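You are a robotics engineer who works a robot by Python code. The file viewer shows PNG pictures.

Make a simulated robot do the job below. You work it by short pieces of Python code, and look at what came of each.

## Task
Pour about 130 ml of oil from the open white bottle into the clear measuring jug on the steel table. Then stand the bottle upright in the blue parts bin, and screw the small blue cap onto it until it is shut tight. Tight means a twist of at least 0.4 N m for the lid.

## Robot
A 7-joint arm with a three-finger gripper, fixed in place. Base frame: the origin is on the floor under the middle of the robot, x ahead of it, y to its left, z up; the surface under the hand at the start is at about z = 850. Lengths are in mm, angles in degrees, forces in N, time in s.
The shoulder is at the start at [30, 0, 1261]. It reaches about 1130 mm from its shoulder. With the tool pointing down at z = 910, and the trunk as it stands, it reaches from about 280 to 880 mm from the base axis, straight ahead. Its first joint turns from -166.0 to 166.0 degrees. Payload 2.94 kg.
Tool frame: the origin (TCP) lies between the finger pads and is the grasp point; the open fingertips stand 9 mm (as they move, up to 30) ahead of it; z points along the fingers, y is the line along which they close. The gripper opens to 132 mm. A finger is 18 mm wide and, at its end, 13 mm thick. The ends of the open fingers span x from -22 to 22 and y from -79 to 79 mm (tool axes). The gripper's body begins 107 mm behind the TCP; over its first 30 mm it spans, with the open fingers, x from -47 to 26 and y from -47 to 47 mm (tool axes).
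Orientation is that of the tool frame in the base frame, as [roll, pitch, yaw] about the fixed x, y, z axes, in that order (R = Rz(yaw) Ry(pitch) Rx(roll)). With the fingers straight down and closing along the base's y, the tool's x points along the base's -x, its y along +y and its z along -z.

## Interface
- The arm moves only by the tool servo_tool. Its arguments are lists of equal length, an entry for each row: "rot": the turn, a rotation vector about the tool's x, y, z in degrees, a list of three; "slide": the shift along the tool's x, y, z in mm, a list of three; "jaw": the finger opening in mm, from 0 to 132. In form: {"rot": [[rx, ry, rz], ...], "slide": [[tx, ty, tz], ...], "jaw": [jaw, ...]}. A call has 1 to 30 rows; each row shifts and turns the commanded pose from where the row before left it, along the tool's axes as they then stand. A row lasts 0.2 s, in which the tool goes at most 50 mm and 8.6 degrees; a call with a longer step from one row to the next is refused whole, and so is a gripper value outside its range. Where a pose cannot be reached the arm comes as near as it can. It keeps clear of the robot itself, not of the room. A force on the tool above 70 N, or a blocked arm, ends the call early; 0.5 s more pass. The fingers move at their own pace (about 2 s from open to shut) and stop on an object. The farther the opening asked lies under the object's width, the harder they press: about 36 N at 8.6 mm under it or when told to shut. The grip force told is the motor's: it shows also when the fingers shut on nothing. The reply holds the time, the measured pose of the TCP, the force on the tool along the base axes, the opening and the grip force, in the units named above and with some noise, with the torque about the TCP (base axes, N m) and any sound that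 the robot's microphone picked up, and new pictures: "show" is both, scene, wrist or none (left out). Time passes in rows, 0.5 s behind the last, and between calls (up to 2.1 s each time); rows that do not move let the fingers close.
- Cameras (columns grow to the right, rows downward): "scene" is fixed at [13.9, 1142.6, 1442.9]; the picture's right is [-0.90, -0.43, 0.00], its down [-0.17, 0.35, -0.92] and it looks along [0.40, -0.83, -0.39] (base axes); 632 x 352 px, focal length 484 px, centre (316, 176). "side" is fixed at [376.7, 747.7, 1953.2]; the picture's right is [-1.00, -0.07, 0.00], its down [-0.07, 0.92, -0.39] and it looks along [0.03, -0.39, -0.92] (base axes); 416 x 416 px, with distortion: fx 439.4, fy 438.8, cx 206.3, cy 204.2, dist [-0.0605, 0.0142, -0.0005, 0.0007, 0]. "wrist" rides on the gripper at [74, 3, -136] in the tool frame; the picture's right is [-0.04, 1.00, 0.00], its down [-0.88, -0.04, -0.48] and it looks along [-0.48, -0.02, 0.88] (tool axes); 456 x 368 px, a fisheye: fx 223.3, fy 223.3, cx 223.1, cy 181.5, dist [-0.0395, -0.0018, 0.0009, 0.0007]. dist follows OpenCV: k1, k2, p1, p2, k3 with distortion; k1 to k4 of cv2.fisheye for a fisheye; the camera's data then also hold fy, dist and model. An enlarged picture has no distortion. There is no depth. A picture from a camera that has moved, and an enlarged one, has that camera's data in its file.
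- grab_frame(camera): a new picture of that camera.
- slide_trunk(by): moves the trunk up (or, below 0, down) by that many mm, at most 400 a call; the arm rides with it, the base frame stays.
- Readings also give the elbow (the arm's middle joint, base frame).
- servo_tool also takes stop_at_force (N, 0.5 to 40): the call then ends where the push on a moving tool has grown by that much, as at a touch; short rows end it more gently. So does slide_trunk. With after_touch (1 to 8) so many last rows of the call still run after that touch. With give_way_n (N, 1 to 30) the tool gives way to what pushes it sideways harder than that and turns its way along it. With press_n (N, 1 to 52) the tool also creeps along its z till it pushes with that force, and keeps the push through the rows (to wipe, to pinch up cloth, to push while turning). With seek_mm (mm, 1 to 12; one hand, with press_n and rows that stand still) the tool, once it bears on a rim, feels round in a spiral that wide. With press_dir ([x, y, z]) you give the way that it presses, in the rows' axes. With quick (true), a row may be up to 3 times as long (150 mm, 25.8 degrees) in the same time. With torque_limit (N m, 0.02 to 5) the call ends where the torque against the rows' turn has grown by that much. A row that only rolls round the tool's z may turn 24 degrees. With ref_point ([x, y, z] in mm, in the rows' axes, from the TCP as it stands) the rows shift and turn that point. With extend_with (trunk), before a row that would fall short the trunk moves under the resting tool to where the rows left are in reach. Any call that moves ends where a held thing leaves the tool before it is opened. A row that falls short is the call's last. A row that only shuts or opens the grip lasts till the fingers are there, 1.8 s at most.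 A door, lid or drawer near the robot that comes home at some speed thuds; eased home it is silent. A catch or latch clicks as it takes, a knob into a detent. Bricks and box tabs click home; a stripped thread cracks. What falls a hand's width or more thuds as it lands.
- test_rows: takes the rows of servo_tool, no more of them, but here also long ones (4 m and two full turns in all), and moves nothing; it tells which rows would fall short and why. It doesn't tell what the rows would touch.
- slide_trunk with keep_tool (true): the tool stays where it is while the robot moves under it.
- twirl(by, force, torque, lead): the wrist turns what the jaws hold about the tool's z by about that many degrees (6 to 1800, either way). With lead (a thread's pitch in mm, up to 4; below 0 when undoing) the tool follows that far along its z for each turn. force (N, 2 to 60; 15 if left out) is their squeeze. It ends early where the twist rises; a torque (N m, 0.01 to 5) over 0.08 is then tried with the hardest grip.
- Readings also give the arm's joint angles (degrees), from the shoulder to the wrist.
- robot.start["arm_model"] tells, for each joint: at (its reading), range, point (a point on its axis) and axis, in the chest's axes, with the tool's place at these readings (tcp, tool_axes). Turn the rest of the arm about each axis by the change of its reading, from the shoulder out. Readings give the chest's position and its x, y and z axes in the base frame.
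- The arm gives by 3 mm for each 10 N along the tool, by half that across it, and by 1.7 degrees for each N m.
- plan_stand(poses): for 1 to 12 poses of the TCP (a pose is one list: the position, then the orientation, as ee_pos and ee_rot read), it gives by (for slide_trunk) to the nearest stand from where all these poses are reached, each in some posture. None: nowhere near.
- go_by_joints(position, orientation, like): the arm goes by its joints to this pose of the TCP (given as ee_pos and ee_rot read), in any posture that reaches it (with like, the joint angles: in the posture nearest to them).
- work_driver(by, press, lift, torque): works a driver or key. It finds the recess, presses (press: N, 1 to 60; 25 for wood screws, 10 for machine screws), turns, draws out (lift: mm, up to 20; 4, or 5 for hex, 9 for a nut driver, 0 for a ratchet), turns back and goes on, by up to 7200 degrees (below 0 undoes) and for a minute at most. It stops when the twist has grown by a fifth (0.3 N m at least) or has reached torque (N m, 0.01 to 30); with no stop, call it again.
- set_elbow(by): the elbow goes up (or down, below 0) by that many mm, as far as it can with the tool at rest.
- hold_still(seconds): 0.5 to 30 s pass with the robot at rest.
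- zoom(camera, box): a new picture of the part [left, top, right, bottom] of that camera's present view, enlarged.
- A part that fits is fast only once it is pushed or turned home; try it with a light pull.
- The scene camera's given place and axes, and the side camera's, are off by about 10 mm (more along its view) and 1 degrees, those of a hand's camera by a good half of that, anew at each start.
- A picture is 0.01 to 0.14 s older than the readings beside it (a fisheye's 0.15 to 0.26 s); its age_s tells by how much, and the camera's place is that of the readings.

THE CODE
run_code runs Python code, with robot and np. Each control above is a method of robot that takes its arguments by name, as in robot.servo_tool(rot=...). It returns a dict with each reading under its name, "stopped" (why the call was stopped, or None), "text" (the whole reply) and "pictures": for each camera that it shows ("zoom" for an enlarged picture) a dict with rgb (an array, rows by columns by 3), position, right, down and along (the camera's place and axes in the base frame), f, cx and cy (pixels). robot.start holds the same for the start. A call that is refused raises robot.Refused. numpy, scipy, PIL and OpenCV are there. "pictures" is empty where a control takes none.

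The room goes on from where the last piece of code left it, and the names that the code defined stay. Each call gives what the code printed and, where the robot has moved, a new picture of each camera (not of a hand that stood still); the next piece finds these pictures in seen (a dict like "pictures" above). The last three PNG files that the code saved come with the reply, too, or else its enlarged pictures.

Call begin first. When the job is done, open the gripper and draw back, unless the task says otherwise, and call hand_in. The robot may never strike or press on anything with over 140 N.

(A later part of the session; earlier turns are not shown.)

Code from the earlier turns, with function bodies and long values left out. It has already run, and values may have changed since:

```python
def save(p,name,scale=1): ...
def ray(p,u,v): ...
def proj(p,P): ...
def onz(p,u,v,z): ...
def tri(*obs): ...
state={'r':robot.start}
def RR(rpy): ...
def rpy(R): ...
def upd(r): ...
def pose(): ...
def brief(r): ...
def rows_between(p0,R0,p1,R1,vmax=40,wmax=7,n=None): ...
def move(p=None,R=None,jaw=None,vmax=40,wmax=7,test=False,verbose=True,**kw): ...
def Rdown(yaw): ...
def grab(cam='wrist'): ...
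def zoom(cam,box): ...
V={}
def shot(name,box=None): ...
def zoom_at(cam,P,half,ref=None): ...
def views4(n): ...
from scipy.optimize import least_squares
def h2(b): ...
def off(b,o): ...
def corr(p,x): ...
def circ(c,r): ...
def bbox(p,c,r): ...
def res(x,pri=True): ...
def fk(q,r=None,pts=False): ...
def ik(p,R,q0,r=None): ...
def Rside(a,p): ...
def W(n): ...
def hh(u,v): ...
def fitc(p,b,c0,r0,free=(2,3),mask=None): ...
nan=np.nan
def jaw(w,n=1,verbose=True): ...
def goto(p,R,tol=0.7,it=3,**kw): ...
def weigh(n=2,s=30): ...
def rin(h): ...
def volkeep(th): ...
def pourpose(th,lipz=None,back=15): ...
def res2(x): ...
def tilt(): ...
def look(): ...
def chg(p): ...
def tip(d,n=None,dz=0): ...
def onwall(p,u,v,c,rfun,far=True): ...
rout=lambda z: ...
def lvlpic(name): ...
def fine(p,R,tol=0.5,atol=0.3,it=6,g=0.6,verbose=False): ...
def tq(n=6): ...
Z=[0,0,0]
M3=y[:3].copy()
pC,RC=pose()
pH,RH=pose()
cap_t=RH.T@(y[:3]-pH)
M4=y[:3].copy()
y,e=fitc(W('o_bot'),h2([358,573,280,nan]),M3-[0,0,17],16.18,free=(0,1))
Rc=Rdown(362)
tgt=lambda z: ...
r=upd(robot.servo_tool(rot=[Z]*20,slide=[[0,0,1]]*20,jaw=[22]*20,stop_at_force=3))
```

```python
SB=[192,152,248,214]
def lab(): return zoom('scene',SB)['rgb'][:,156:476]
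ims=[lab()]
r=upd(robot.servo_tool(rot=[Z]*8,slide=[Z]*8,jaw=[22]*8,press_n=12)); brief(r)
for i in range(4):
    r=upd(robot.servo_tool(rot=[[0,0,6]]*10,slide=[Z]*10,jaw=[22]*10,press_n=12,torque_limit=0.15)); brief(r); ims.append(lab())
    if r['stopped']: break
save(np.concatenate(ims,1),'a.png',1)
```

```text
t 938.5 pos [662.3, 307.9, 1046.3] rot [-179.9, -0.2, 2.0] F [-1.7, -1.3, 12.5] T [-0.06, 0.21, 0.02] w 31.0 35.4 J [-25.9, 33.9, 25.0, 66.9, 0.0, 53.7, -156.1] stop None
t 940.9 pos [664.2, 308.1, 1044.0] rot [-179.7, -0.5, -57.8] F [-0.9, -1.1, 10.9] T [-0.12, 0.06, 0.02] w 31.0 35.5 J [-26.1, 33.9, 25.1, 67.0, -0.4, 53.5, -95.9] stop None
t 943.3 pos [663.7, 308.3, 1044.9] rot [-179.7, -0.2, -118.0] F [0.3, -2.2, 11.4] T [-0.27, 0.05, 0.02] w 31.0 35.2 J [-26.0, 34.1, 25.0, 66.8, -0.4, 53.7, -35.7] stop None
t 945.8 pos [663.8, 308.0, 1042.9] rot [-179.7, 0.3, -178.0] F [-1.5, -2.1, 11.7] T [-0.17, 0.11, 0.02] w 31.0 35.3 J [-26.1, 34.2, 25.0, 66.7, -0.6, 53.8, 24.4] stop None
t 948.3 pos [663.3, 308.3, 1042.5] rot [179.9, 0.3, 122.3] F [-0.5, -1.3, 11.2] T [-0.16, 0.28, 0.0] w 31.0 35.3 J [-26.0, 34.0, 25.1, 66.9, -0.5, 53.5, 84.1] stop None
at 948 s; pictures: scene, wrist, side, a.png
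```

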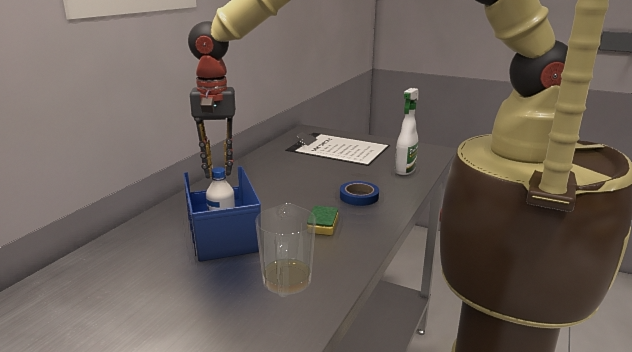

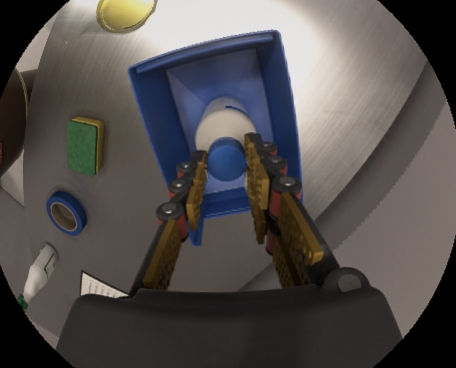

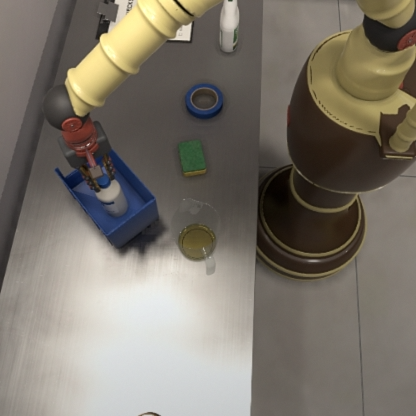

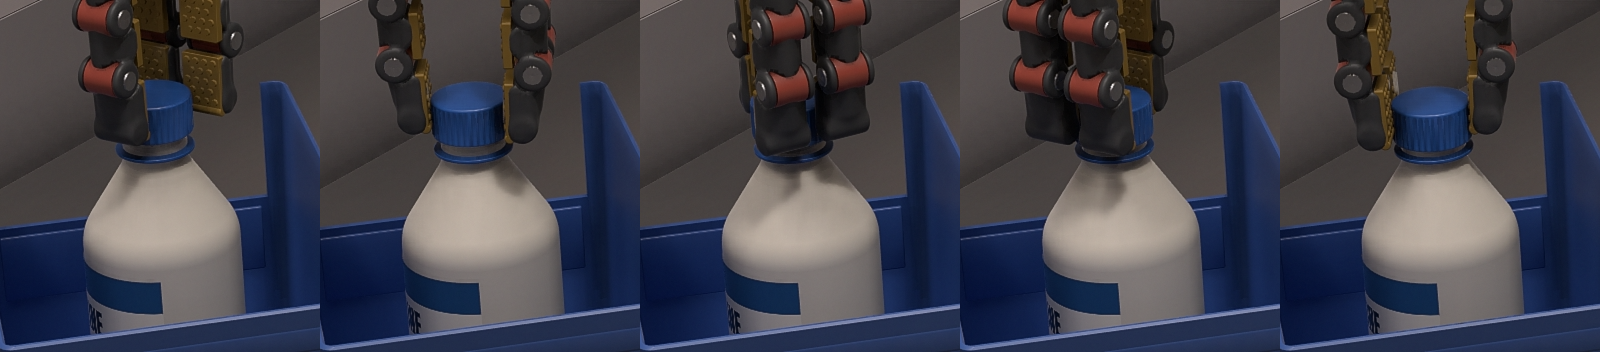

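```python
ims=[lab()]
r=upd(robot.servo_tool(rot=[Z]*6,slide=[Z]*6,jaw=[22]*6,press_n=25)); brief(r)
for i in range(3):
    r=upd(robot.servo_tool(rot=[[0,0,3]]*9,slide=[Z]*9,jaw=[22]*9,press_n=25,torque_limit=0.14)); brief(r); ims.append(lab())
    if r['stopped']: break
save(np.concatenate(ims,1),'a.png',1.2)
```

```text
t 949.6 pos [663.2, 308.1, 1042.9] rot [179.9, 0.3, 122.2] F [-3.0, -2.7, 25.1] T [-0.24, 0.41, 0.0] w 31.0 35.2 J [-26.1, 34.7, 24.9, 66.3, -0.5, 53.8, 84.1] stop None
t 951.2 pos [665.5, 310.1, 1043.1] rot [180.0, 0.2, 111.6] F [0.8, 0.1, 2.3] T [0.03, -0.02, 0.0] w 31.0 35.5 J [-26.0, 34.2, 24.9, 66.7, -0.2, 53.8, 94.7] stop stopped in row 5: the torque grew by the amount asked; the commanded pose is now the measured one
at 951 s; pictures: scene, wrist, side, a.png
```

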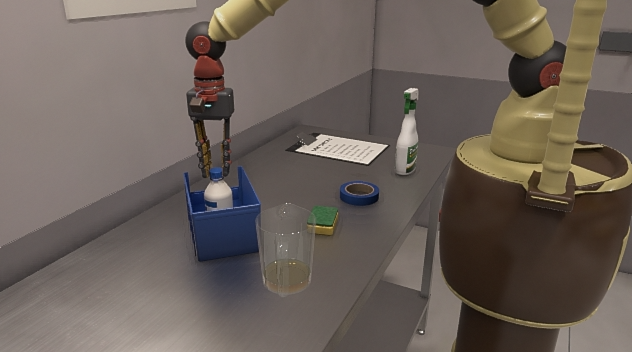

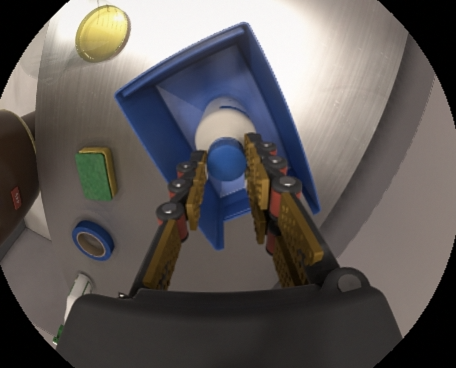

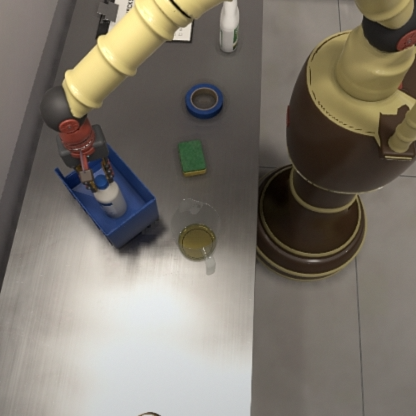

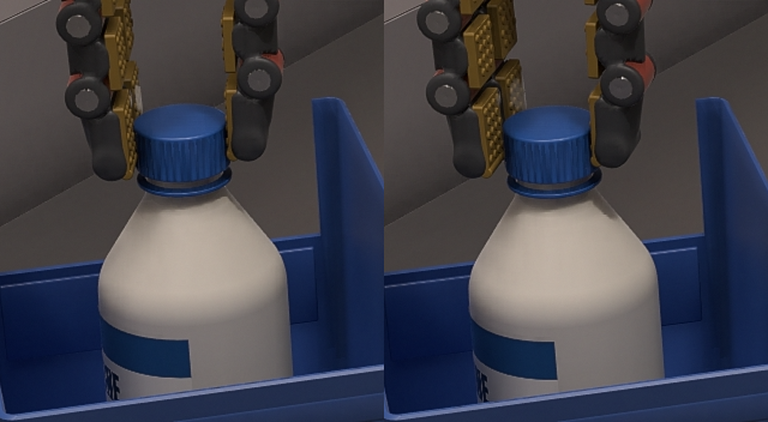

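```python
jaw(36,2); jaw(50,2)
p,R=pose()
move([p[0],p[1],1075],R,vmax=8)
move([p[0],p[1],1075],Rdown(215),wmax=8)
shot('p'); V['p_cap']=zoom('wrist',[180,100,270,190])
move([p[0],p[1],1075],Rdown(305),wmax=8)
shot('q'); V['q_cap']=zoom('wrist',[180,100,270,190])
save(V['p_cap'],'a.png',2); save(V['q_cap'],'b.png',2); S0=zoom('scene',[195,155,245,205]); save(S0,'c.png',2)
```

```text
t 952.1 pos [664.0, 309.1, 1041.9] rot [179.9, 0.2, 111.6] F [-0.1, 0.2, 0.4] T [0.01, 0.02, 0.0] w 35.4 0.1 J [-26.0, 33.9, 25.1, 67.0, -0.2, 53.3, 94.7] stop None
t 953.1 pos [664.3, 308.5, 1042.2] rot [180.0, 0.2, 111.6] F [0.1, 0.3, -1.1] T [-0.02, 0.01, 0.05] w 49.4 0.1 J [-26.0, 33.9, 25.1, 67.1, -0.3, 53.4, 94.7] stop None
t 954.5 pos [663.6, 308.8, 1076.4] rot [179.9, 0.2, 111.6] F [0.2, 0.3, -0.6] T [-0.05, 0.0, 0.0] w 49.4 0.2 J [-26.1, 32.1, 23.9, 67.1, -0.2, 56.3, 94.7] stop None
t 957.5 pos [664.3, 308.6, 1074.6] rot [-180.0, -0.1, -145.3] F [-0.7, -0.6, 0.2] T [-0.01, 0.01, 0.01] w 49.4 0.0 J [-25.9, 32.4, 23.7, 67.0, 0.0, 56.6, -8.9] stop None
t 960.7 pos [663.5, 308.3, 1074.5] rot [-179.8, 0.0, -54.9] F [0.7, 0.1, -0.3] T [0.01, 0.01, -0.01] w 49.4 0.1 J [-25.9, 32.2, 23.9, 67.2, 0.1, 56.1, -99.3] stop None
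at 961 s; pictures: scene, wrist, side, a.png, b.png, c.png
```

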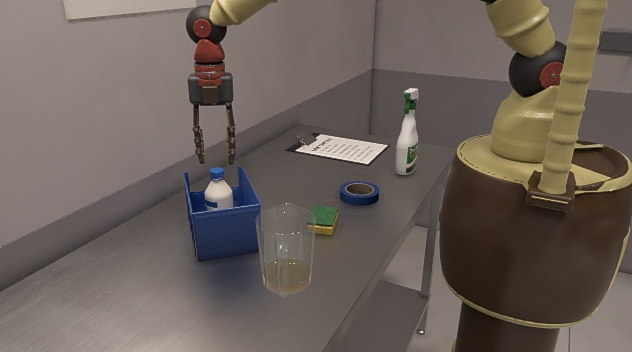

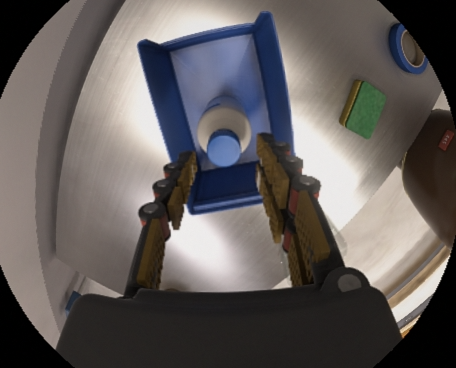

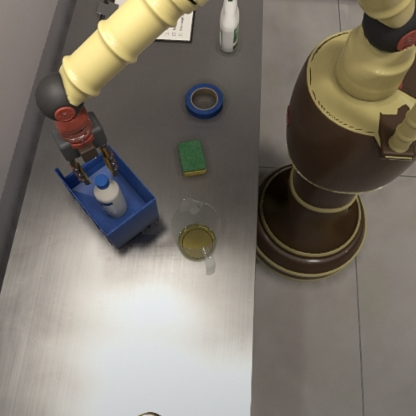

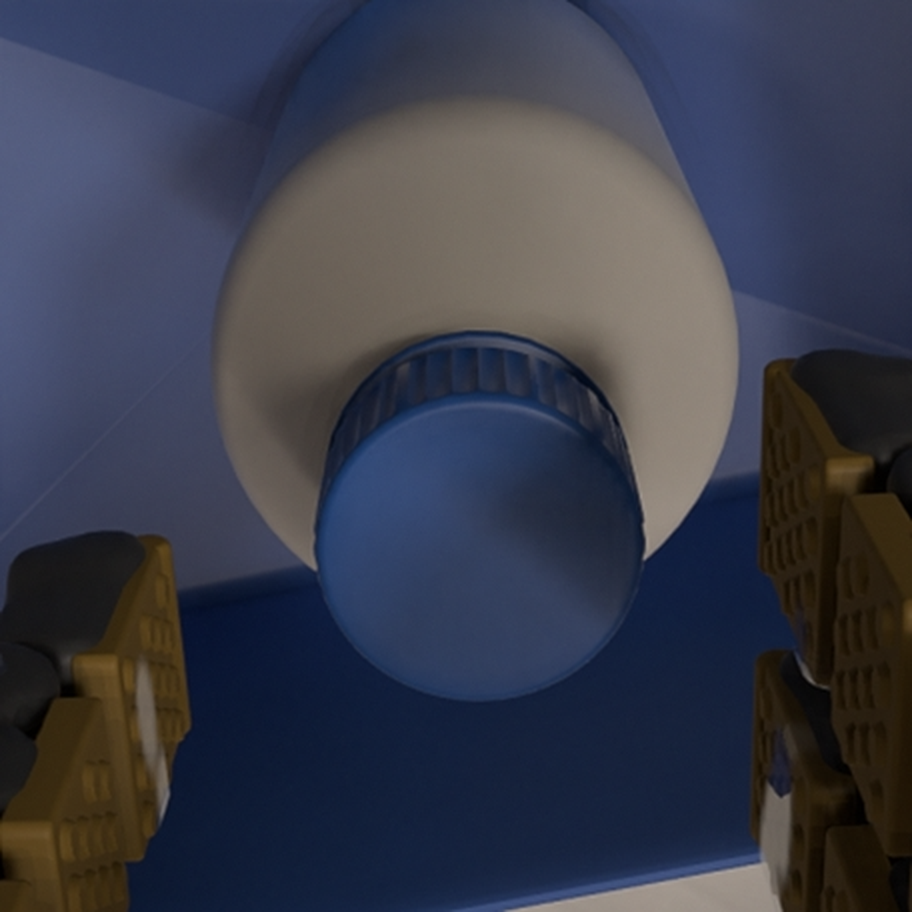

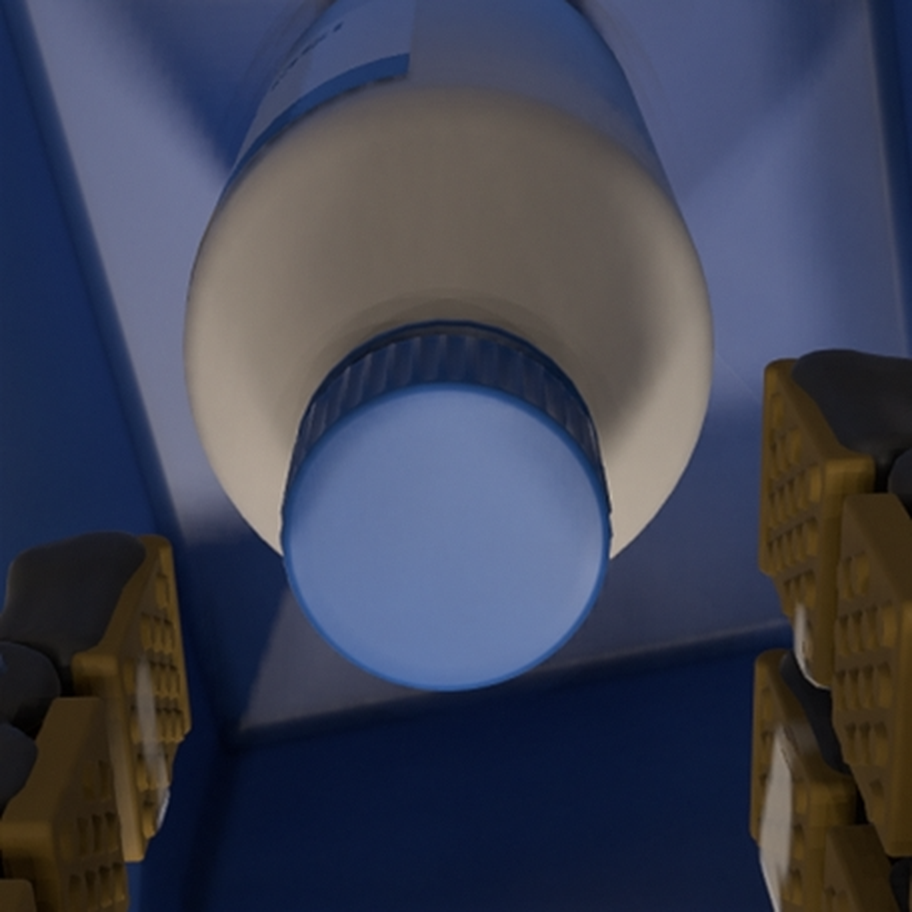

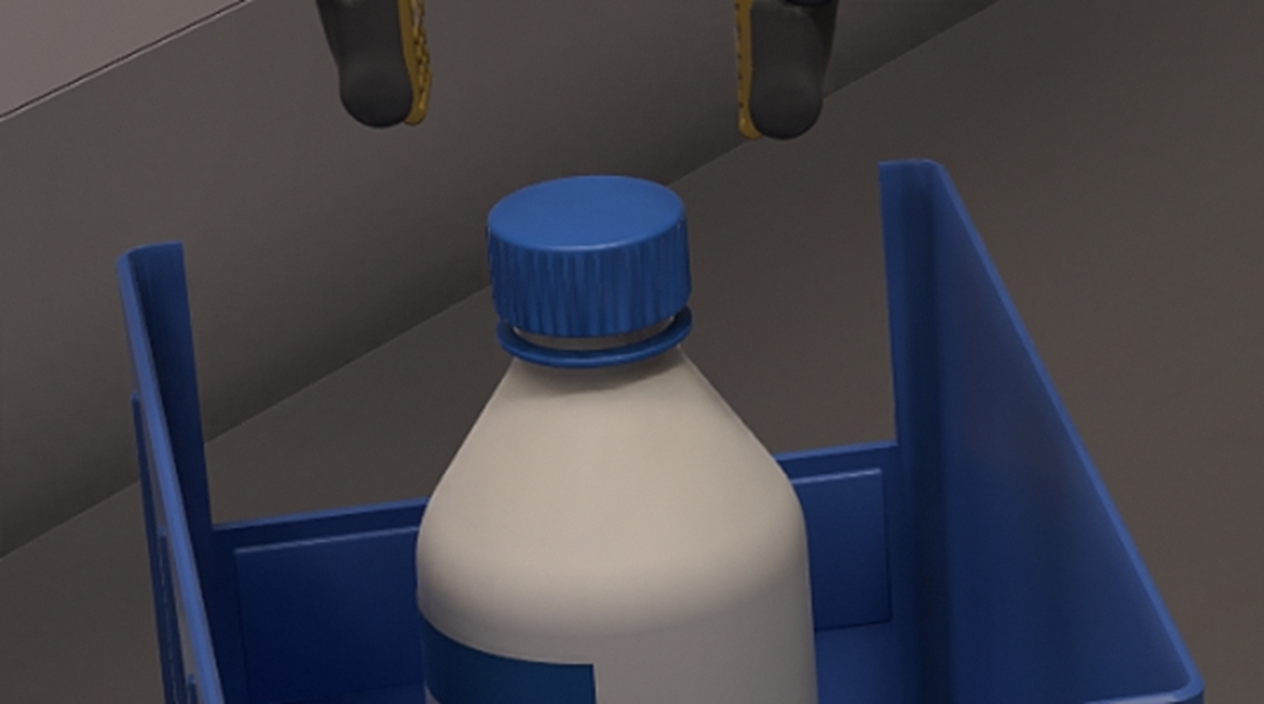

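```python
def f2(t): return np.r_[bbox(W('p_cap'),t[:3],t[3])-h2([316,643,394,701]),bbox(W('q_cap'),t[:3],t[3])-h2([282,609,382,691])]
s=least_squares(f2,[664,309,1024,16]); print(s.x,s.fun); C5=s.x[:3].copy()
Rt=Rdown(305)
jaw(13,2)
move([C5[0],C5[1],1062],Rt,vmax=4)
fine([C5[0],C5[1],1060],Rt,tol=0.7,it=5,atol=0.3)
r=upd(robot.servo_tool(rot=[Z]*12,slide=[[0,0,1]]*12,jaw=[13]*12,stop_at_force=3)); brief(r)
tq(2)
save(zoom('wrist',[180,100,270,190]),'a.png',2); save(zoom('scene',[195,155,245,205]),'b.png',2)
```

```text
[ 666.93  310.21 1025.38   15.93] [-1.41 -1.97 -1.67 -1.93 -2.05 -1.25  1.79  1.8 ]
t 962.4 pos [664.2, 308.7, 1073.9] rot [-179.8, 0.0, -55.2] F [0.2, -0.9, 0.5] T [0.0, 0.01, 0.02] w 12.7 0.0 J [-25.9, 32.4, 23.8, 67.1, 0.1, 56.3, -99.1] stop None
t 963.6 pos [665.9, 310.8, 1061.5] rot [-179.8, 0.0, -55.2] F [1.0, -0.5, 0.8] T [0.02, 0.01, -0.03] w 12.7 0.0 J [-25.9, 33.6, 24.0, 66.5, 0.1, 55.6, -99.1] stop None
t 971.8 pos [667.0, 309.4, 1060.7] rot [-179.8, 0.0, -55.1] F [-0.2, -0.1, 0.3] T [0.0, -0.01, -0.01] w 12.7 0.1 J [-25.9, 33.3, 24.2, 66.8, 0.0, 55.1, -99.0] stop None
t 974.4 pos [667.2, 309.1, 1054.1] rot [-179.9, 0.0, -55.1] F [-0.2, 0.5, 0.8] T [0.0, -0.02, 0.01] w 12.7 0.0 J [-25.8, 33.6, 24.4, 66.8, 0.0, 54.5, -99.1] stop stopped in row 10: the force on the tool changed by as much as was asked; the commanded pose now lies on the row's line, as far along as the tool got
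T [0.025, -0.025, 0.0] F [-0.1  0.2  0.5] pos [667.2, 309.0, 1054.2] [-179.8, 0.0, -55.1] w 12.7 0.0
at 975 s; pictures: scene, wrist, side, a.png, b.png
```

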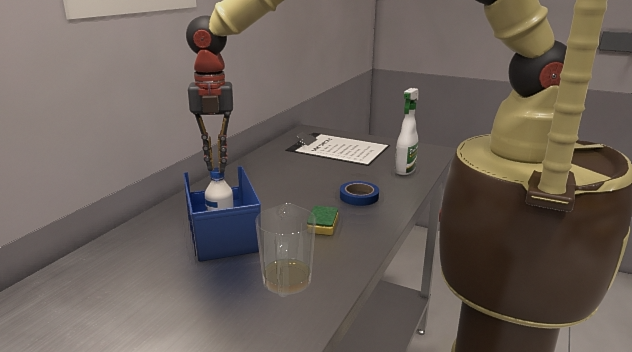

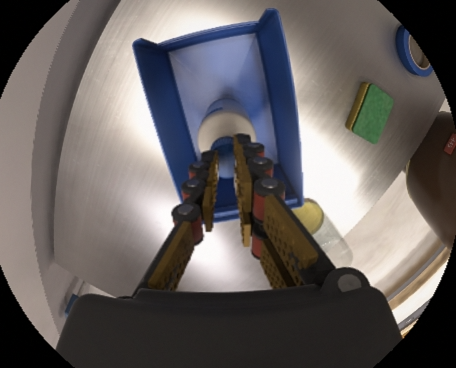

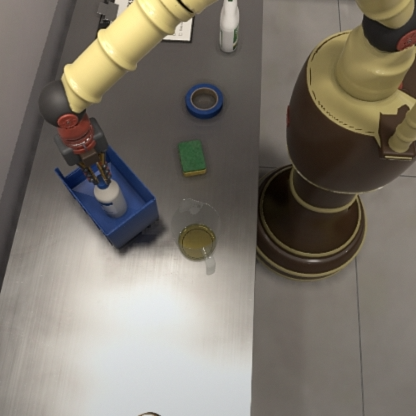

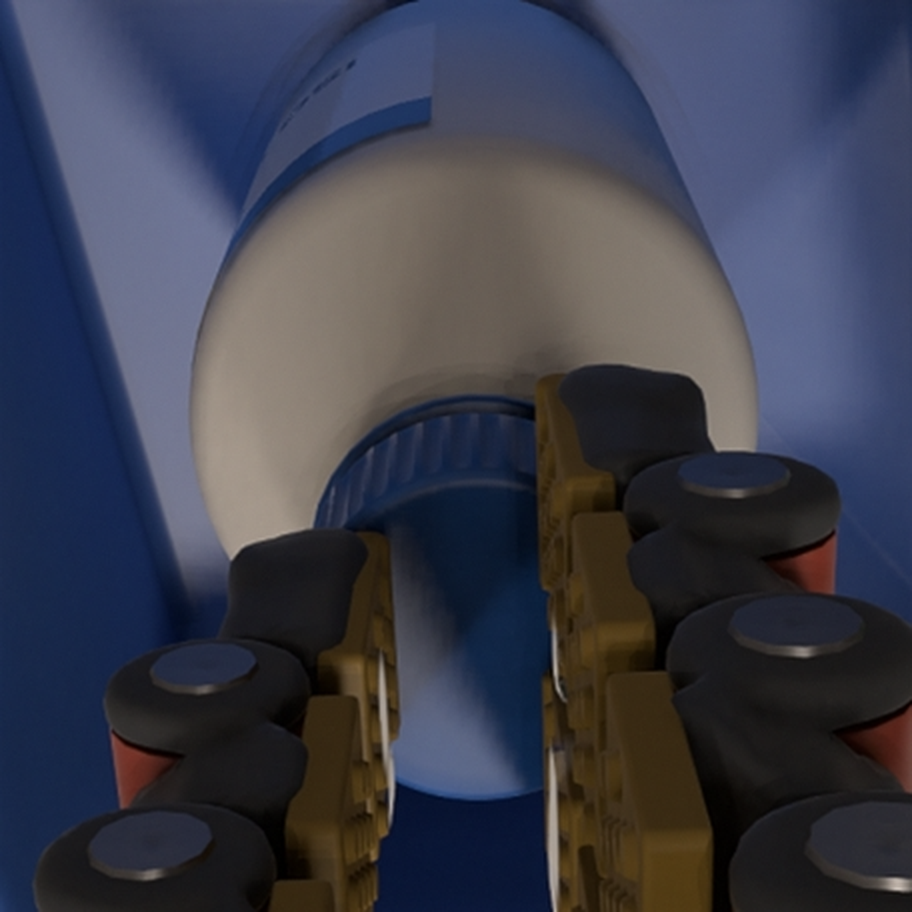

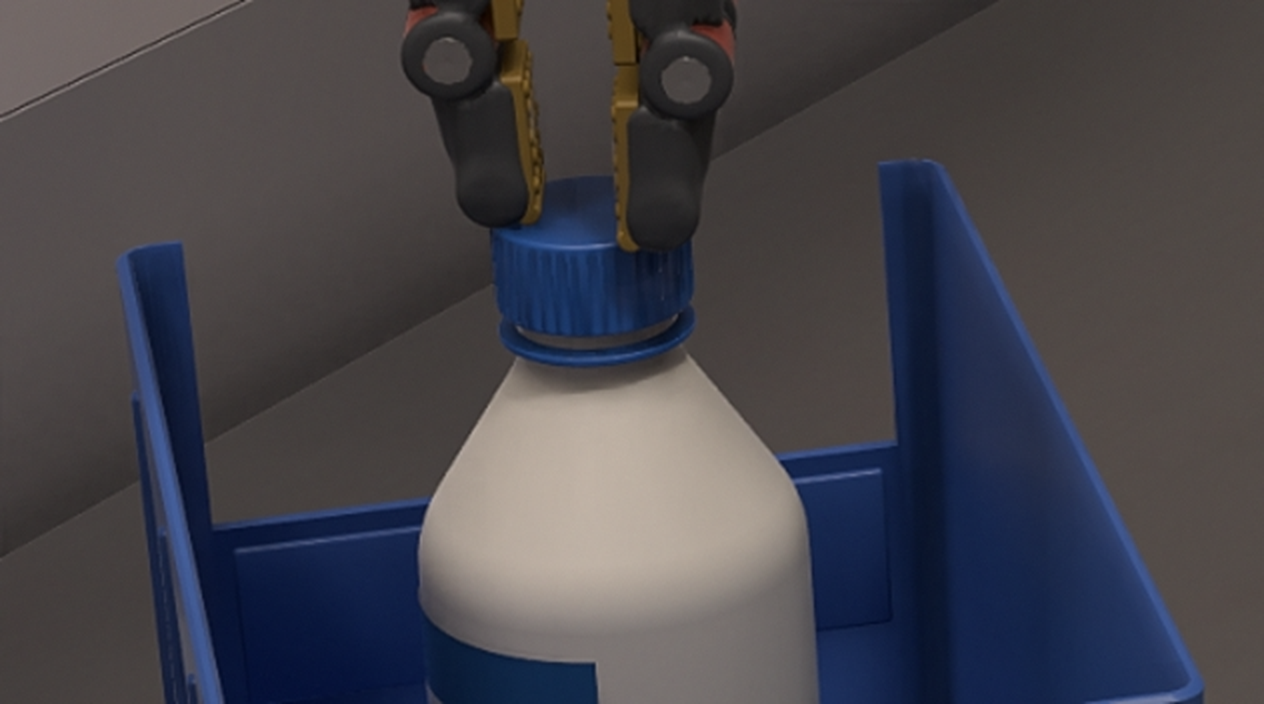

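```python
def meas(n=2):
    o=[];f=[]
    for i in range(n):
        r=upd(robot.hold_still(seconds=0.5)); o.append(r['torque']); f.append(r['mean force'])
    return np.mean(f,0),np.mean(o,0)
rad=np.array([0.907,0.42,0])
def load(N,it=10,step=10,ftol=1.5,verbose=True,Fl=np.zeros(3)):
    for i in range(it):
        F,T=meas(); p,R=pose()
        if verbose: print('F',F.round(1),'T',T.round(2),p,state['r']['ee_rot'],state['r']['grip_width'])
        Tc=T-np.cross([0,0,-0.03],F); Fe=F-Fl
        if abs(F[2]-N)<ftol and np.hypot(*Fe[:2])<2.0: break
        dN=np.clip(N-F[2],-step*2,step)
        d=np.array([0,0,-0.28*dN])-0.11*dN*rad+0.12*np.r_[Fe[:2],0]
        w=np.clip(0.6*np.r_[Tc[:2],0],-0.3,0.3)
        r=upd(robot.servo_tool(rot=[(R.T@w/2).tolist()]*2,slide=[(R.T@d/2).tolist()]*2,jaw=[state['jaw']]*2,ref_point=[0,0,30]))
        if r['stopped']: print(r['stopped']); break
    return F,T
load(40)
S1=zoom('scene',[195,155,245,205]); W1=zoom('wrist',[180,100,270,190])
r=upd(robot.servo_tool(rot=[[0,0,2.5]]*6,slide=[Z]*6,jaw=[13]*6)); brief(r)
S2=zoom('scene',[195,155,245,205]); W2=zoom('wrist',[180,100,270,190])
save(np.concatenate([S1['rgb'][:,166:466],S2['rgb'][:,166:466]],1),'a.png',2); save(np.concatenate([W1['rgb'],W2['rgb']],1),'b.png',1.5)
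```

```text
F [0.1 0.2 0.3] T [ 0.  0. -0.] [ 667.3  309.  1054.2] [-179.8, 0.0, -55.1] 12.7
F [ 0.2 -0.3  5.3] T [-0.01  0.04 -0.  ] [ 665.2  309.4 1055.2] [-179.7, -0.3, -55.0] 12.5
F [ 0.9 -0.4  9. ] T [-0.02  0.02  0.  ] [ 665.   309.2 1055.2] [-179.6, -0.3, -55.2] 12.5
F [ 0.9 -0.1 14.2] T [-0.02  0.05 -0.01] [ 664.7  309.1 1055.1] [-179.4, -0.1, -55.1] 12.5
F [ 1.4 -0.2 18.9] T [-0.04  0.08  0.  ] [ 666.7  309.  1052.7] [-179.3, -0.2, -55.1] 12.5
F [ 0.6  0.3 24.3] T [-0.02  0.1  -0.02] [ 667.   308.7 1052.5] [-179.2, 0.0, -55.0] 12.8
F [ 1.   0.2 28.2] T [-0.02  0.08  0.01] [ 666.7  309.  1052.4] [-179.4, -0.1, -55.2] 12.8
F [ 1.4 -0.5 33.1] T [-0.05  0.08  0.  ] [ 666.4  309.1 1052.4] [-179.5, -0.3, -55.0] 12.8
F [ 1.  -0.4 36.2] T [-0.04  0.1   0.03] [ 666.4  309.  1052.3] [-179.3, -0.2, -55.2] 12.8
F [ 1.1 -0.2 38.1] T [0.02 0.06 0.  ] [ 666.3  308.5 1052.3] [-179.2, -0.1, -55.1] 12.8
t 993.3 pos [664.9, 309.1, 1052.0] rot [-179.5, 0.3, -69.0] F [-0.3, -1.7, 38.4] T [-0.07, 0.11, 0.29] w 12.8 0.0 J [-25.8, 34.5, 24.3, 66.1, 0.2, 54.6, -85.3] stop None
at 993 s; pictures: scene, wrist, side, a.png, b.png
```

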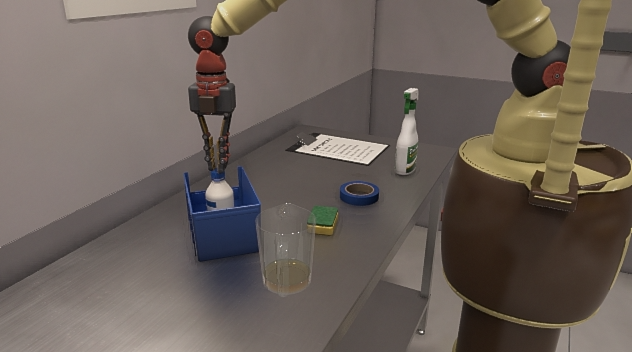

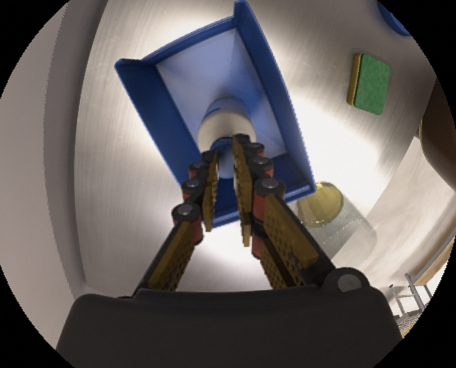

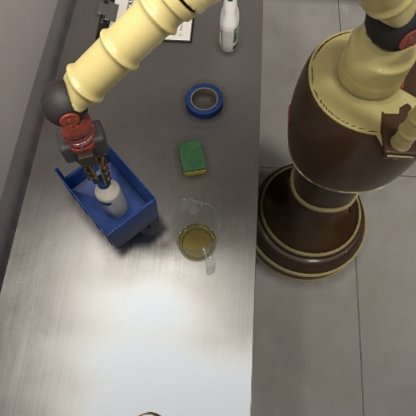

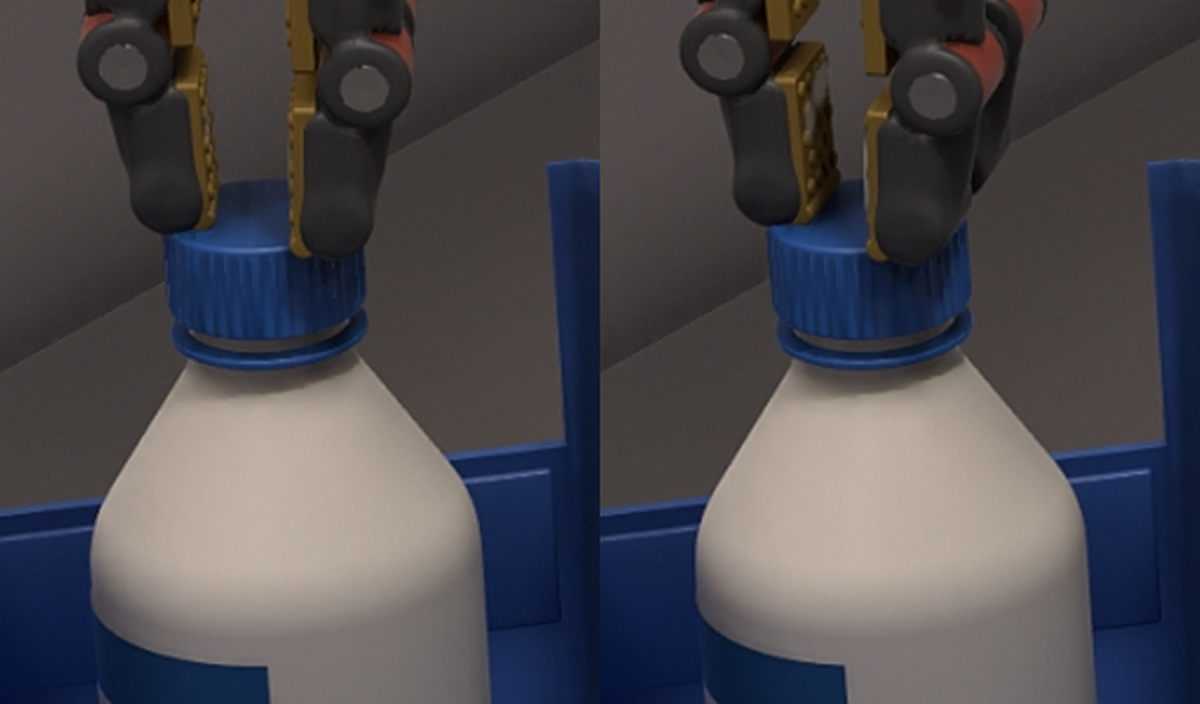

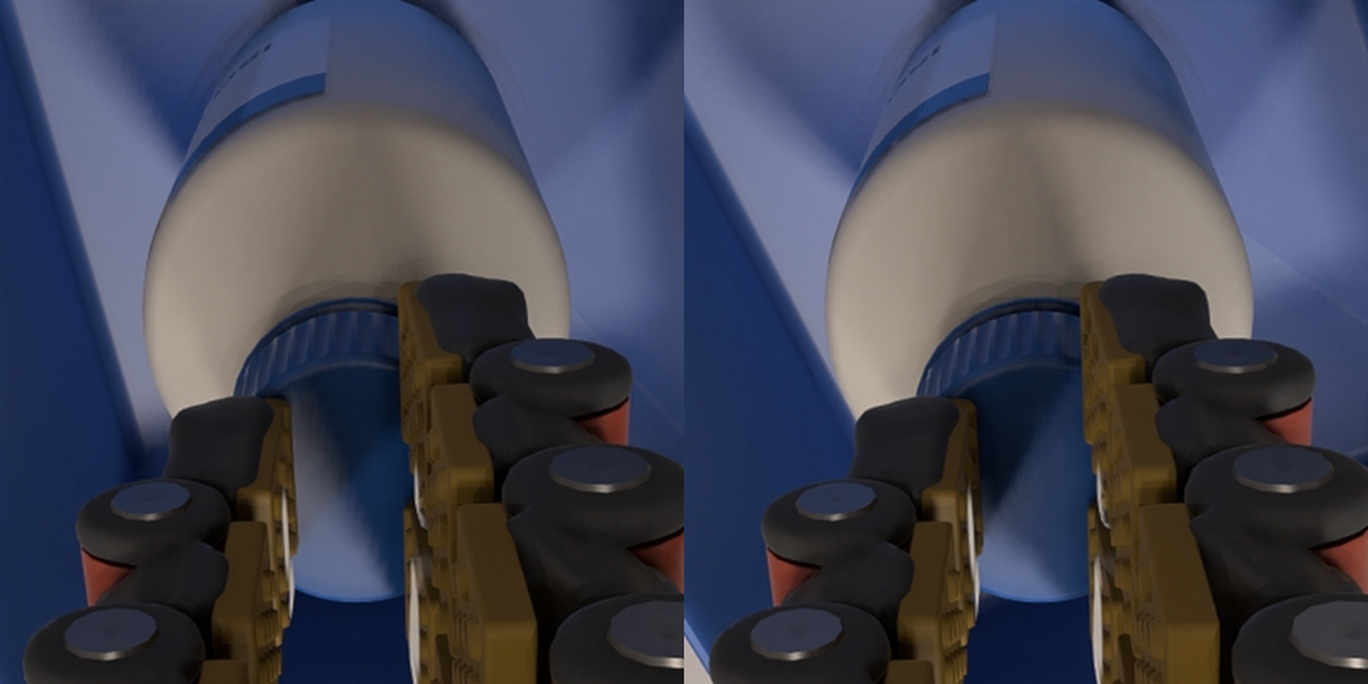

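```python
load(65,it=14,step=12,ftol=1.2)
S1=zoom('scene',[195,155,245,205]); W1=zoom('wrist',[180,100,270,190])
r=upd(robot.servo_tool(rot=[[0,0,2.0]]*7,slide=[Z]*7,jaw=[13]*7)); brief(r); print(r['text'])
S2=zoom('scene',[195,155,245,205]); W2=zoom('wrist',[180,100,270,190])
save(np.concatenate([S1['rgb'][:,166:466],S2['rgb'][:,166:466]],1),'a.png',2); save(np.concatenate([W1['rgb'],W2['rgb']],1),'b.png',1.5)
```

```text
F [ 0.2 -1.6 38.2] T [-0.08  0.1   0.14] [ 664.4  309.  1052. ] [-179.3, 0.2, -69.5] 12.9
F [ 0.6 -1.4 43.7] T [-0.03  0.06  0.04] [ 663.9  307.7 1054. ] [-179.1, 0.2, -69.8] 12.9
F [ 1.1 -1.5 49.4] T [-0.02  0.08  0.02] [ 663.7  307.6 1053.9] [-178.8, 0.2, -69.8] 13.4
F [ 1.6  0.1 54.9] T [0.06 0.02 0.  ] [ 662.8  306.8 1052.4] [-178.6, 0.3, -69.8] 13.4
F [ 2.   0.7 58.2] T [ 0.04 -0.02  0.  ] [ 662.7  306.7 1052.4] [-178.7, 0.4, -69.7] 13.4
F [ 2.3  0.8 60.7] T [ 0.06 -0.04  0.  ] [ 662.3  306.6 1052.3] [-178.5, 0.3, -69.8] 13.9
F [ 2.5  0.6 62.3] T [ 0.07 -0.02 -0.01] [ 663.7  306.9 1052.3] [-178.5, 0.4, -69.8] 13.9
F [ 2.6  0.3 62.4] T [ 0.03 -0.06 -0.02] [ 663.5  307.1 1052.3] [-178.6, 0.4, -69.8] 13.9
F [ 1.8  0.7 63.9] T [ 0.05 -0.02  0.01] [ 663.5  306.8 1052.3] [-178.5, 0.3, -69.9] 13.9
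t 1008.3 pos [660.9, 305.9, 1053.5] rot [-178.6, 1.1, -82.6] F [0.7, -0.5, 65.3] T [-0.1, -0.02, 0.51] w 13.9 2.6 J [-25.6, 33.9, 24.9, 66.9, 0.6, 52.8, -72.0] stop None
clock: 1008.3
ee_pos: [660.9, 305.9, 1053.5]
ee_rot: [-178.6, 1.1, -82.6]
wrist_force: [0.7, -0.5, 65.3]
torque: [-0.1, -0.02, 0.51]
grip_width: 13.9
gripper_force: 2.6
joint angles: [-25.6, 33.9, 24.9, 66.9, 0.6, 52.8, -72.0]
elbow: [333.6, 149.9, 1523.2]
joints allow a turn about the tool's z of: [240.0, -100.0]
trunk travel left (down, up): [-324.0, 216.0]
chest position: [-1.4, -0.1, 1260.8]
chest axes: [[1.0, -0.0001, 0.0019], [0.0001, 1.0, 0.0006], [-0.0019, -0.0006, 1.0]]
at 1008 s; pictures: scene, wrist, side, a.png, b.png
```

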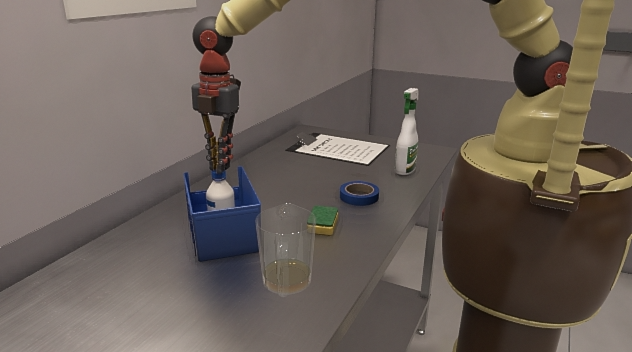

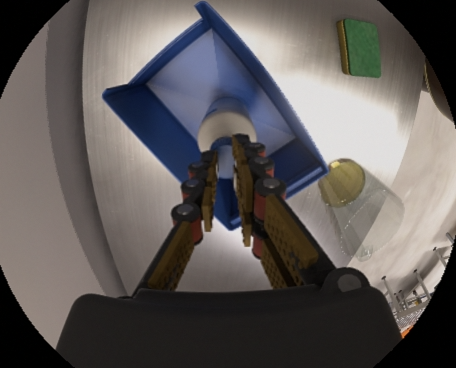

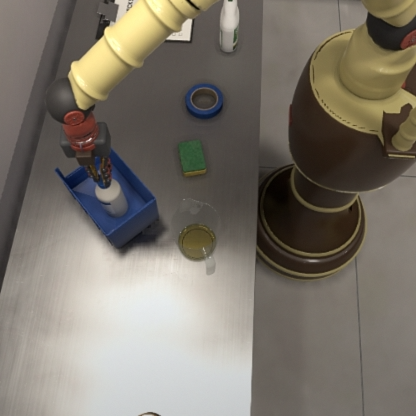

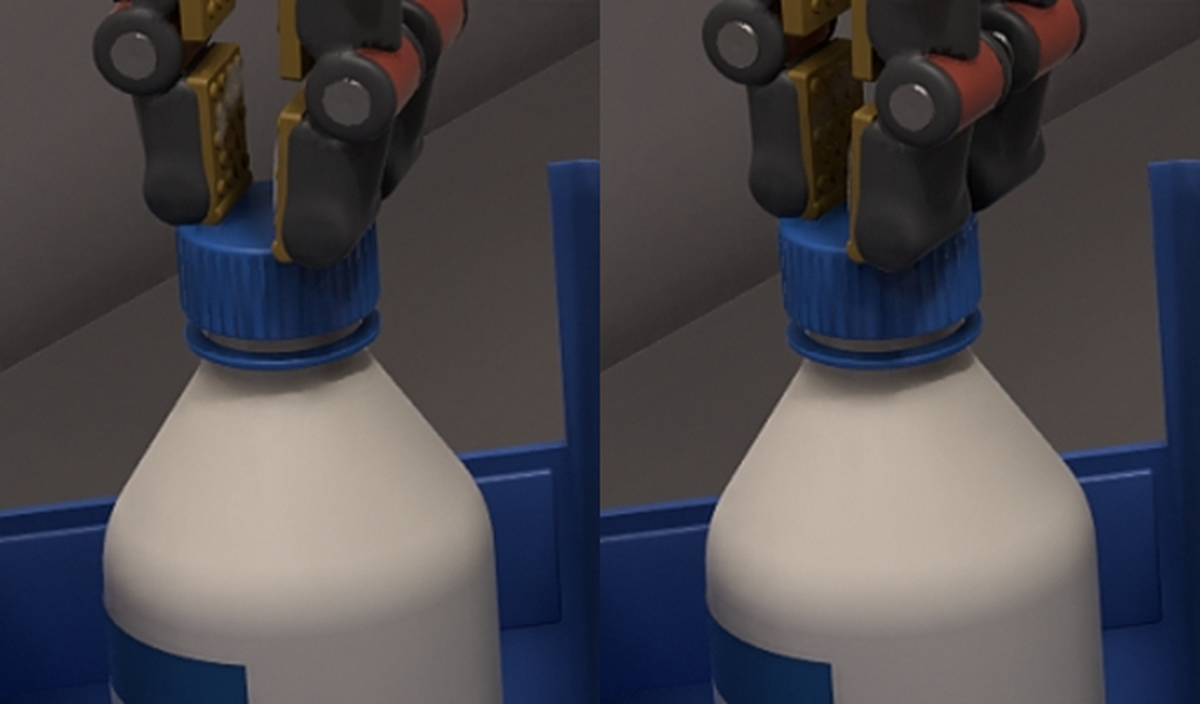

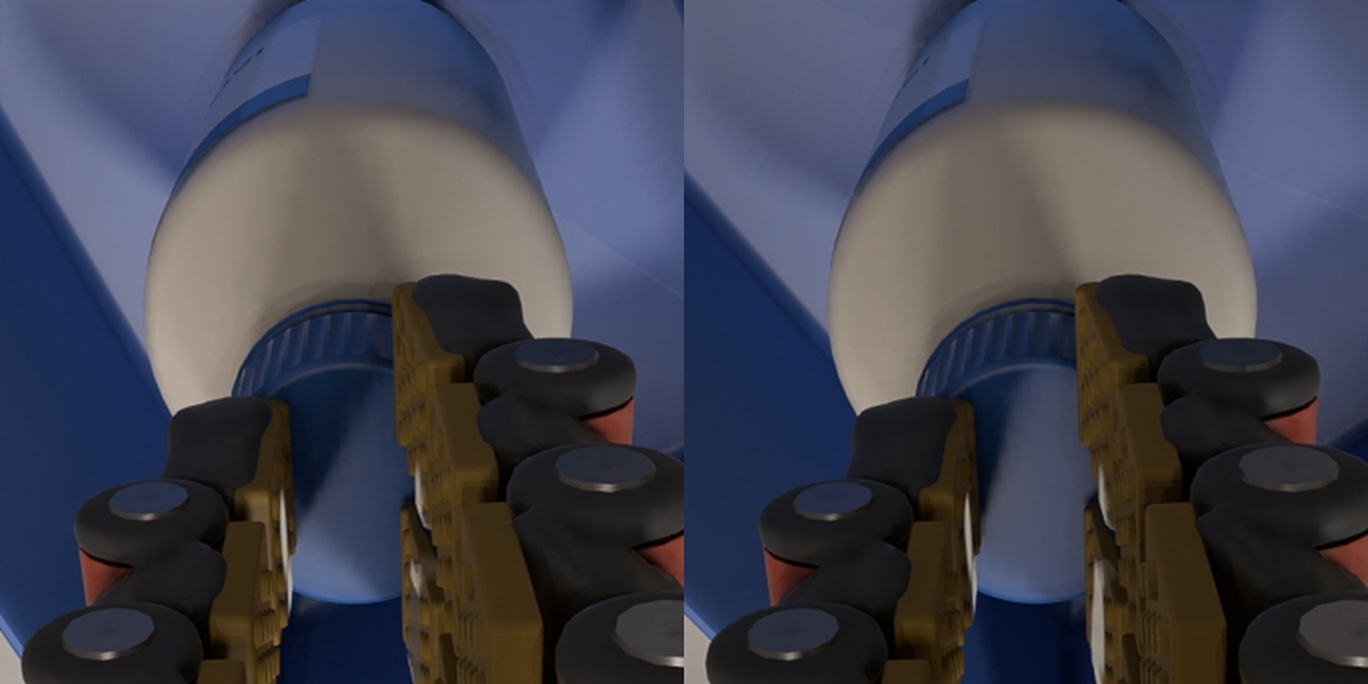

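```python
def turn(d,n):
    r=upd(robot.servo_tool(rot=[[0,0,d/n]]*n,slide=[Z]*n,jaw=[state['jaw']]*n,ref_point=[0,0,30])); brief(r); return r
def snap(): return zoom('scene',[195,155,245,205])['rgb'][:,186:446]
ims=[snap()]
for i in range(4):
    r=turn(-12,6); ims.append(snap())
    if r['stopped']: break
save(np.concatenate(ims,1),'a.png',1.2)
```

```text
t 1009.7 pos [660.6, 306.4, 1053.4] rot [-178.6, 0.5, -72.6] F [0.2, -0.5, 64.0] T [-0.03, -0.02, -0.42] w 13.4 1.2 J [-25.7, 34.1, 24.8, 66.7, 0.5, 53.1, -81.8] stop None
t 1011.4 pos [660.4, 306.8, 1051.0] rot [-178.6, 0.3, -60.9] F [0.1, 0.7, 63.9] T [0.03, -0.02, -0.34] w 13.4 0.7 J [-25.6, 33.9, 24.8, 66.8, 0.6, 52.9, -93.8] stop None
t 1013.1 pos [660.0, 306.7, 1051.0] rot [-178.4, -0.1, -48.7] F [-0.1, -0.3, 63.9] T [-0.02, -0.03, -0.49] w 13.4 1.1 J [-25.7, 33.9, 24.9, 66.9, 0.5, 52.9, -105.8] stop None
t 1014.5 pos [660.4, 306.9, 1050.9] rot [-178.9, -0.3, -36.7] F [-0.1, -0.7, 65.0] T [-0.01, 0.05, -0.46] w 13.4 1.2 J [-25.7, 34.2, 24.7, 66.6, 0.4, 53.4, -117.7] stop None
at 1015 s; pictures: scene, wrist, side, a.png
```

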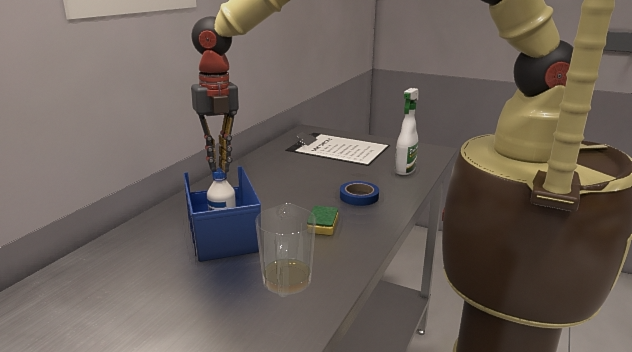

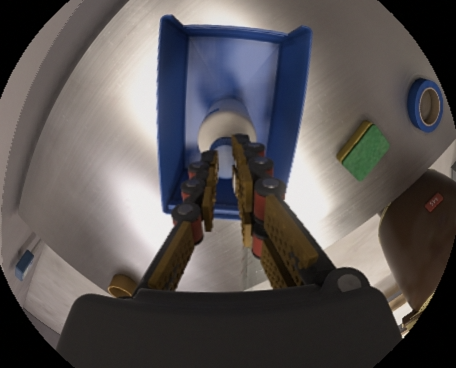

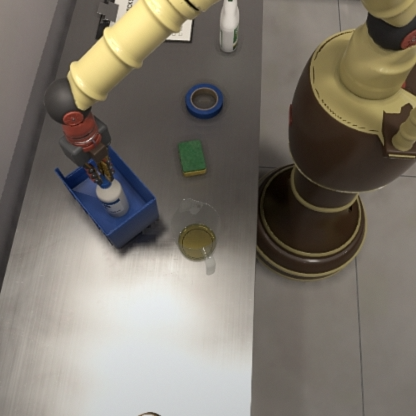

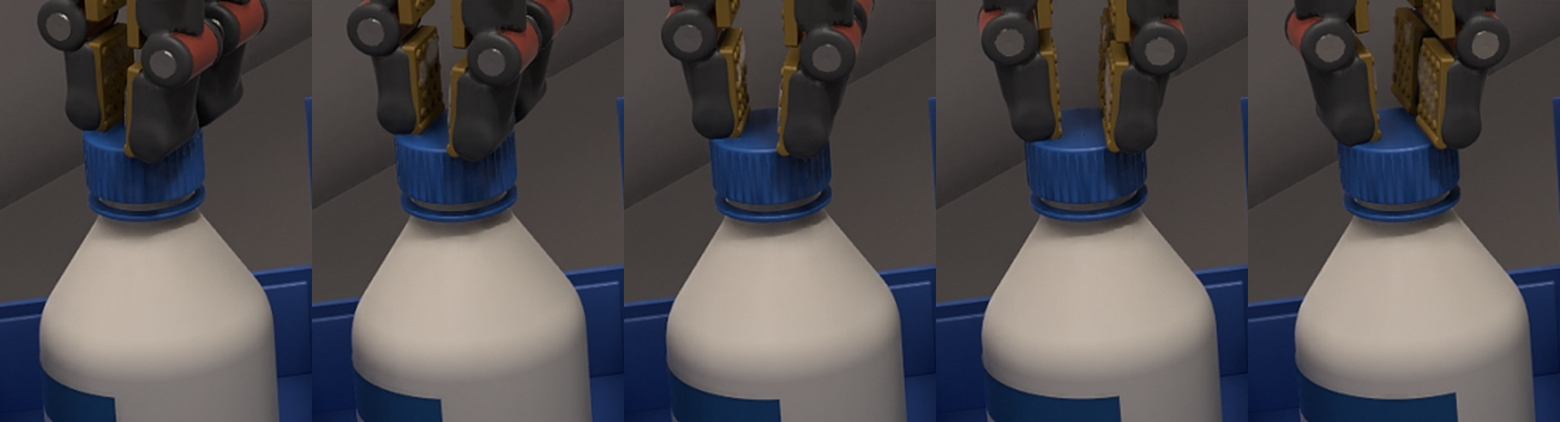

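```python
ims=[snap()]
for i in range(3):
    r=turn(12,5); ims.append(snap())
    if r['stopped']: break
def unload():
    for i in range(12):
        F,T=meas(1); p,R=pose()
        print('F',F.round(1),p,state['r']['ee_rot'])
        if F[2]<1.0: break
        dN=-min(F[2]+3,18)
        d=np.array([0,0,-0.36*dN])-0.12*dN*rad+0.12*np.r_[F[:2],0]
        w=np.clip(0.4*np.degrees(np.cross(R[:,2],[0,0,-1])),-0.3,0.3)
        upd(robot.servo_tool(rot=[(R.T@w/2).tolist()]*2,slide=[(R.T@d/2).tolist()]*2,jaw=[state['jaw']]*2,ref_point=[0,0,30]))
unload()
p,R=pose(); move(p+[0,0,15],R,vmax=5)
ims.append(snap())
save(np.concatenate(ims,1),'a.png',1.2)
```

```text
t 1015.9 pos [660.5, 306.5, 1050.8] rot [-178.5, 0.1, -46.7] F [-0.7, 0.1, 64.9] T [0.04, 0.12, 0.45] w 13.4 1.9 J [-25.6, 34.1, 24.8, 66.7, 0.7, 53.3, -108.0] stop None
t 1017.3 pos [660.9, 306.7, 1050.8] rot [-178.8, 0.4, -58.9] F [-1.0, 0.5, 64.8] T [-0.04, 0.05, 0.45] w 13.4 2.4 J [-25.6, 34.3, 24.6, 66.5, 0.7, 53.5, -96.0] stop None
t 1018.5 pos [660.5, 306.9, 1050.8] rot [-178.8, 0.5, -70.7] F [-0.9, -0.5, 64.0] T [0.0, -0.03, 0.49] w 13.4 1.8 J [-25.7, 34.2, 24.7, 66.6, 0.4, 53.3, -84.0] stop None
F [ 0.1 -0.3 64.7] [ 660.5  306.9 1050.8] [-178.8, 0.4, -70.9]
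F [-0.9 -1.  55.6] [ 663.2  307.3 1052.7] [-179.5, 0.4, -71.5]
F [-2.4 -0.8 45.9] [ 664.6  307.2 1052.8] [179.8, 0.3, -71.6]
F [-2.7 -0.6 34.9] [ 664.4  307.4 1053.7] [179.4, 0.4, -71.7]
F [-2.1 -0.  24.9] [ 664.7  307.8 1053.9] [179.1, 0.0, -71.7]
F [-1.5 -0.7 15.1] [ 664.6  308.1 1053.6] [179.6, 0.1, -71.7]
F [-0.6 -0.6  5.2] [ 665.8  308.9 1054.6] [179.5, 0.1, -71.7]
F [-0.8 -0.2  0.6] [ 665.9  309.1 1054.1] [180.0, -0.5, -71.6]
t 1028.4 pos [666.0, 308.3, 1070.0] rot [180.0, -0.5, -71.6] F [-0.9, -0.8, -0.4] T [0.01, -0.02, 0.03] w 12.7 0.1 J [-26.1, 33.1, 23.7, 66.7, -0.6, 56.3, -81.9] stop None
at 1028 s; pictures: scene, wrist, side, a.png
```

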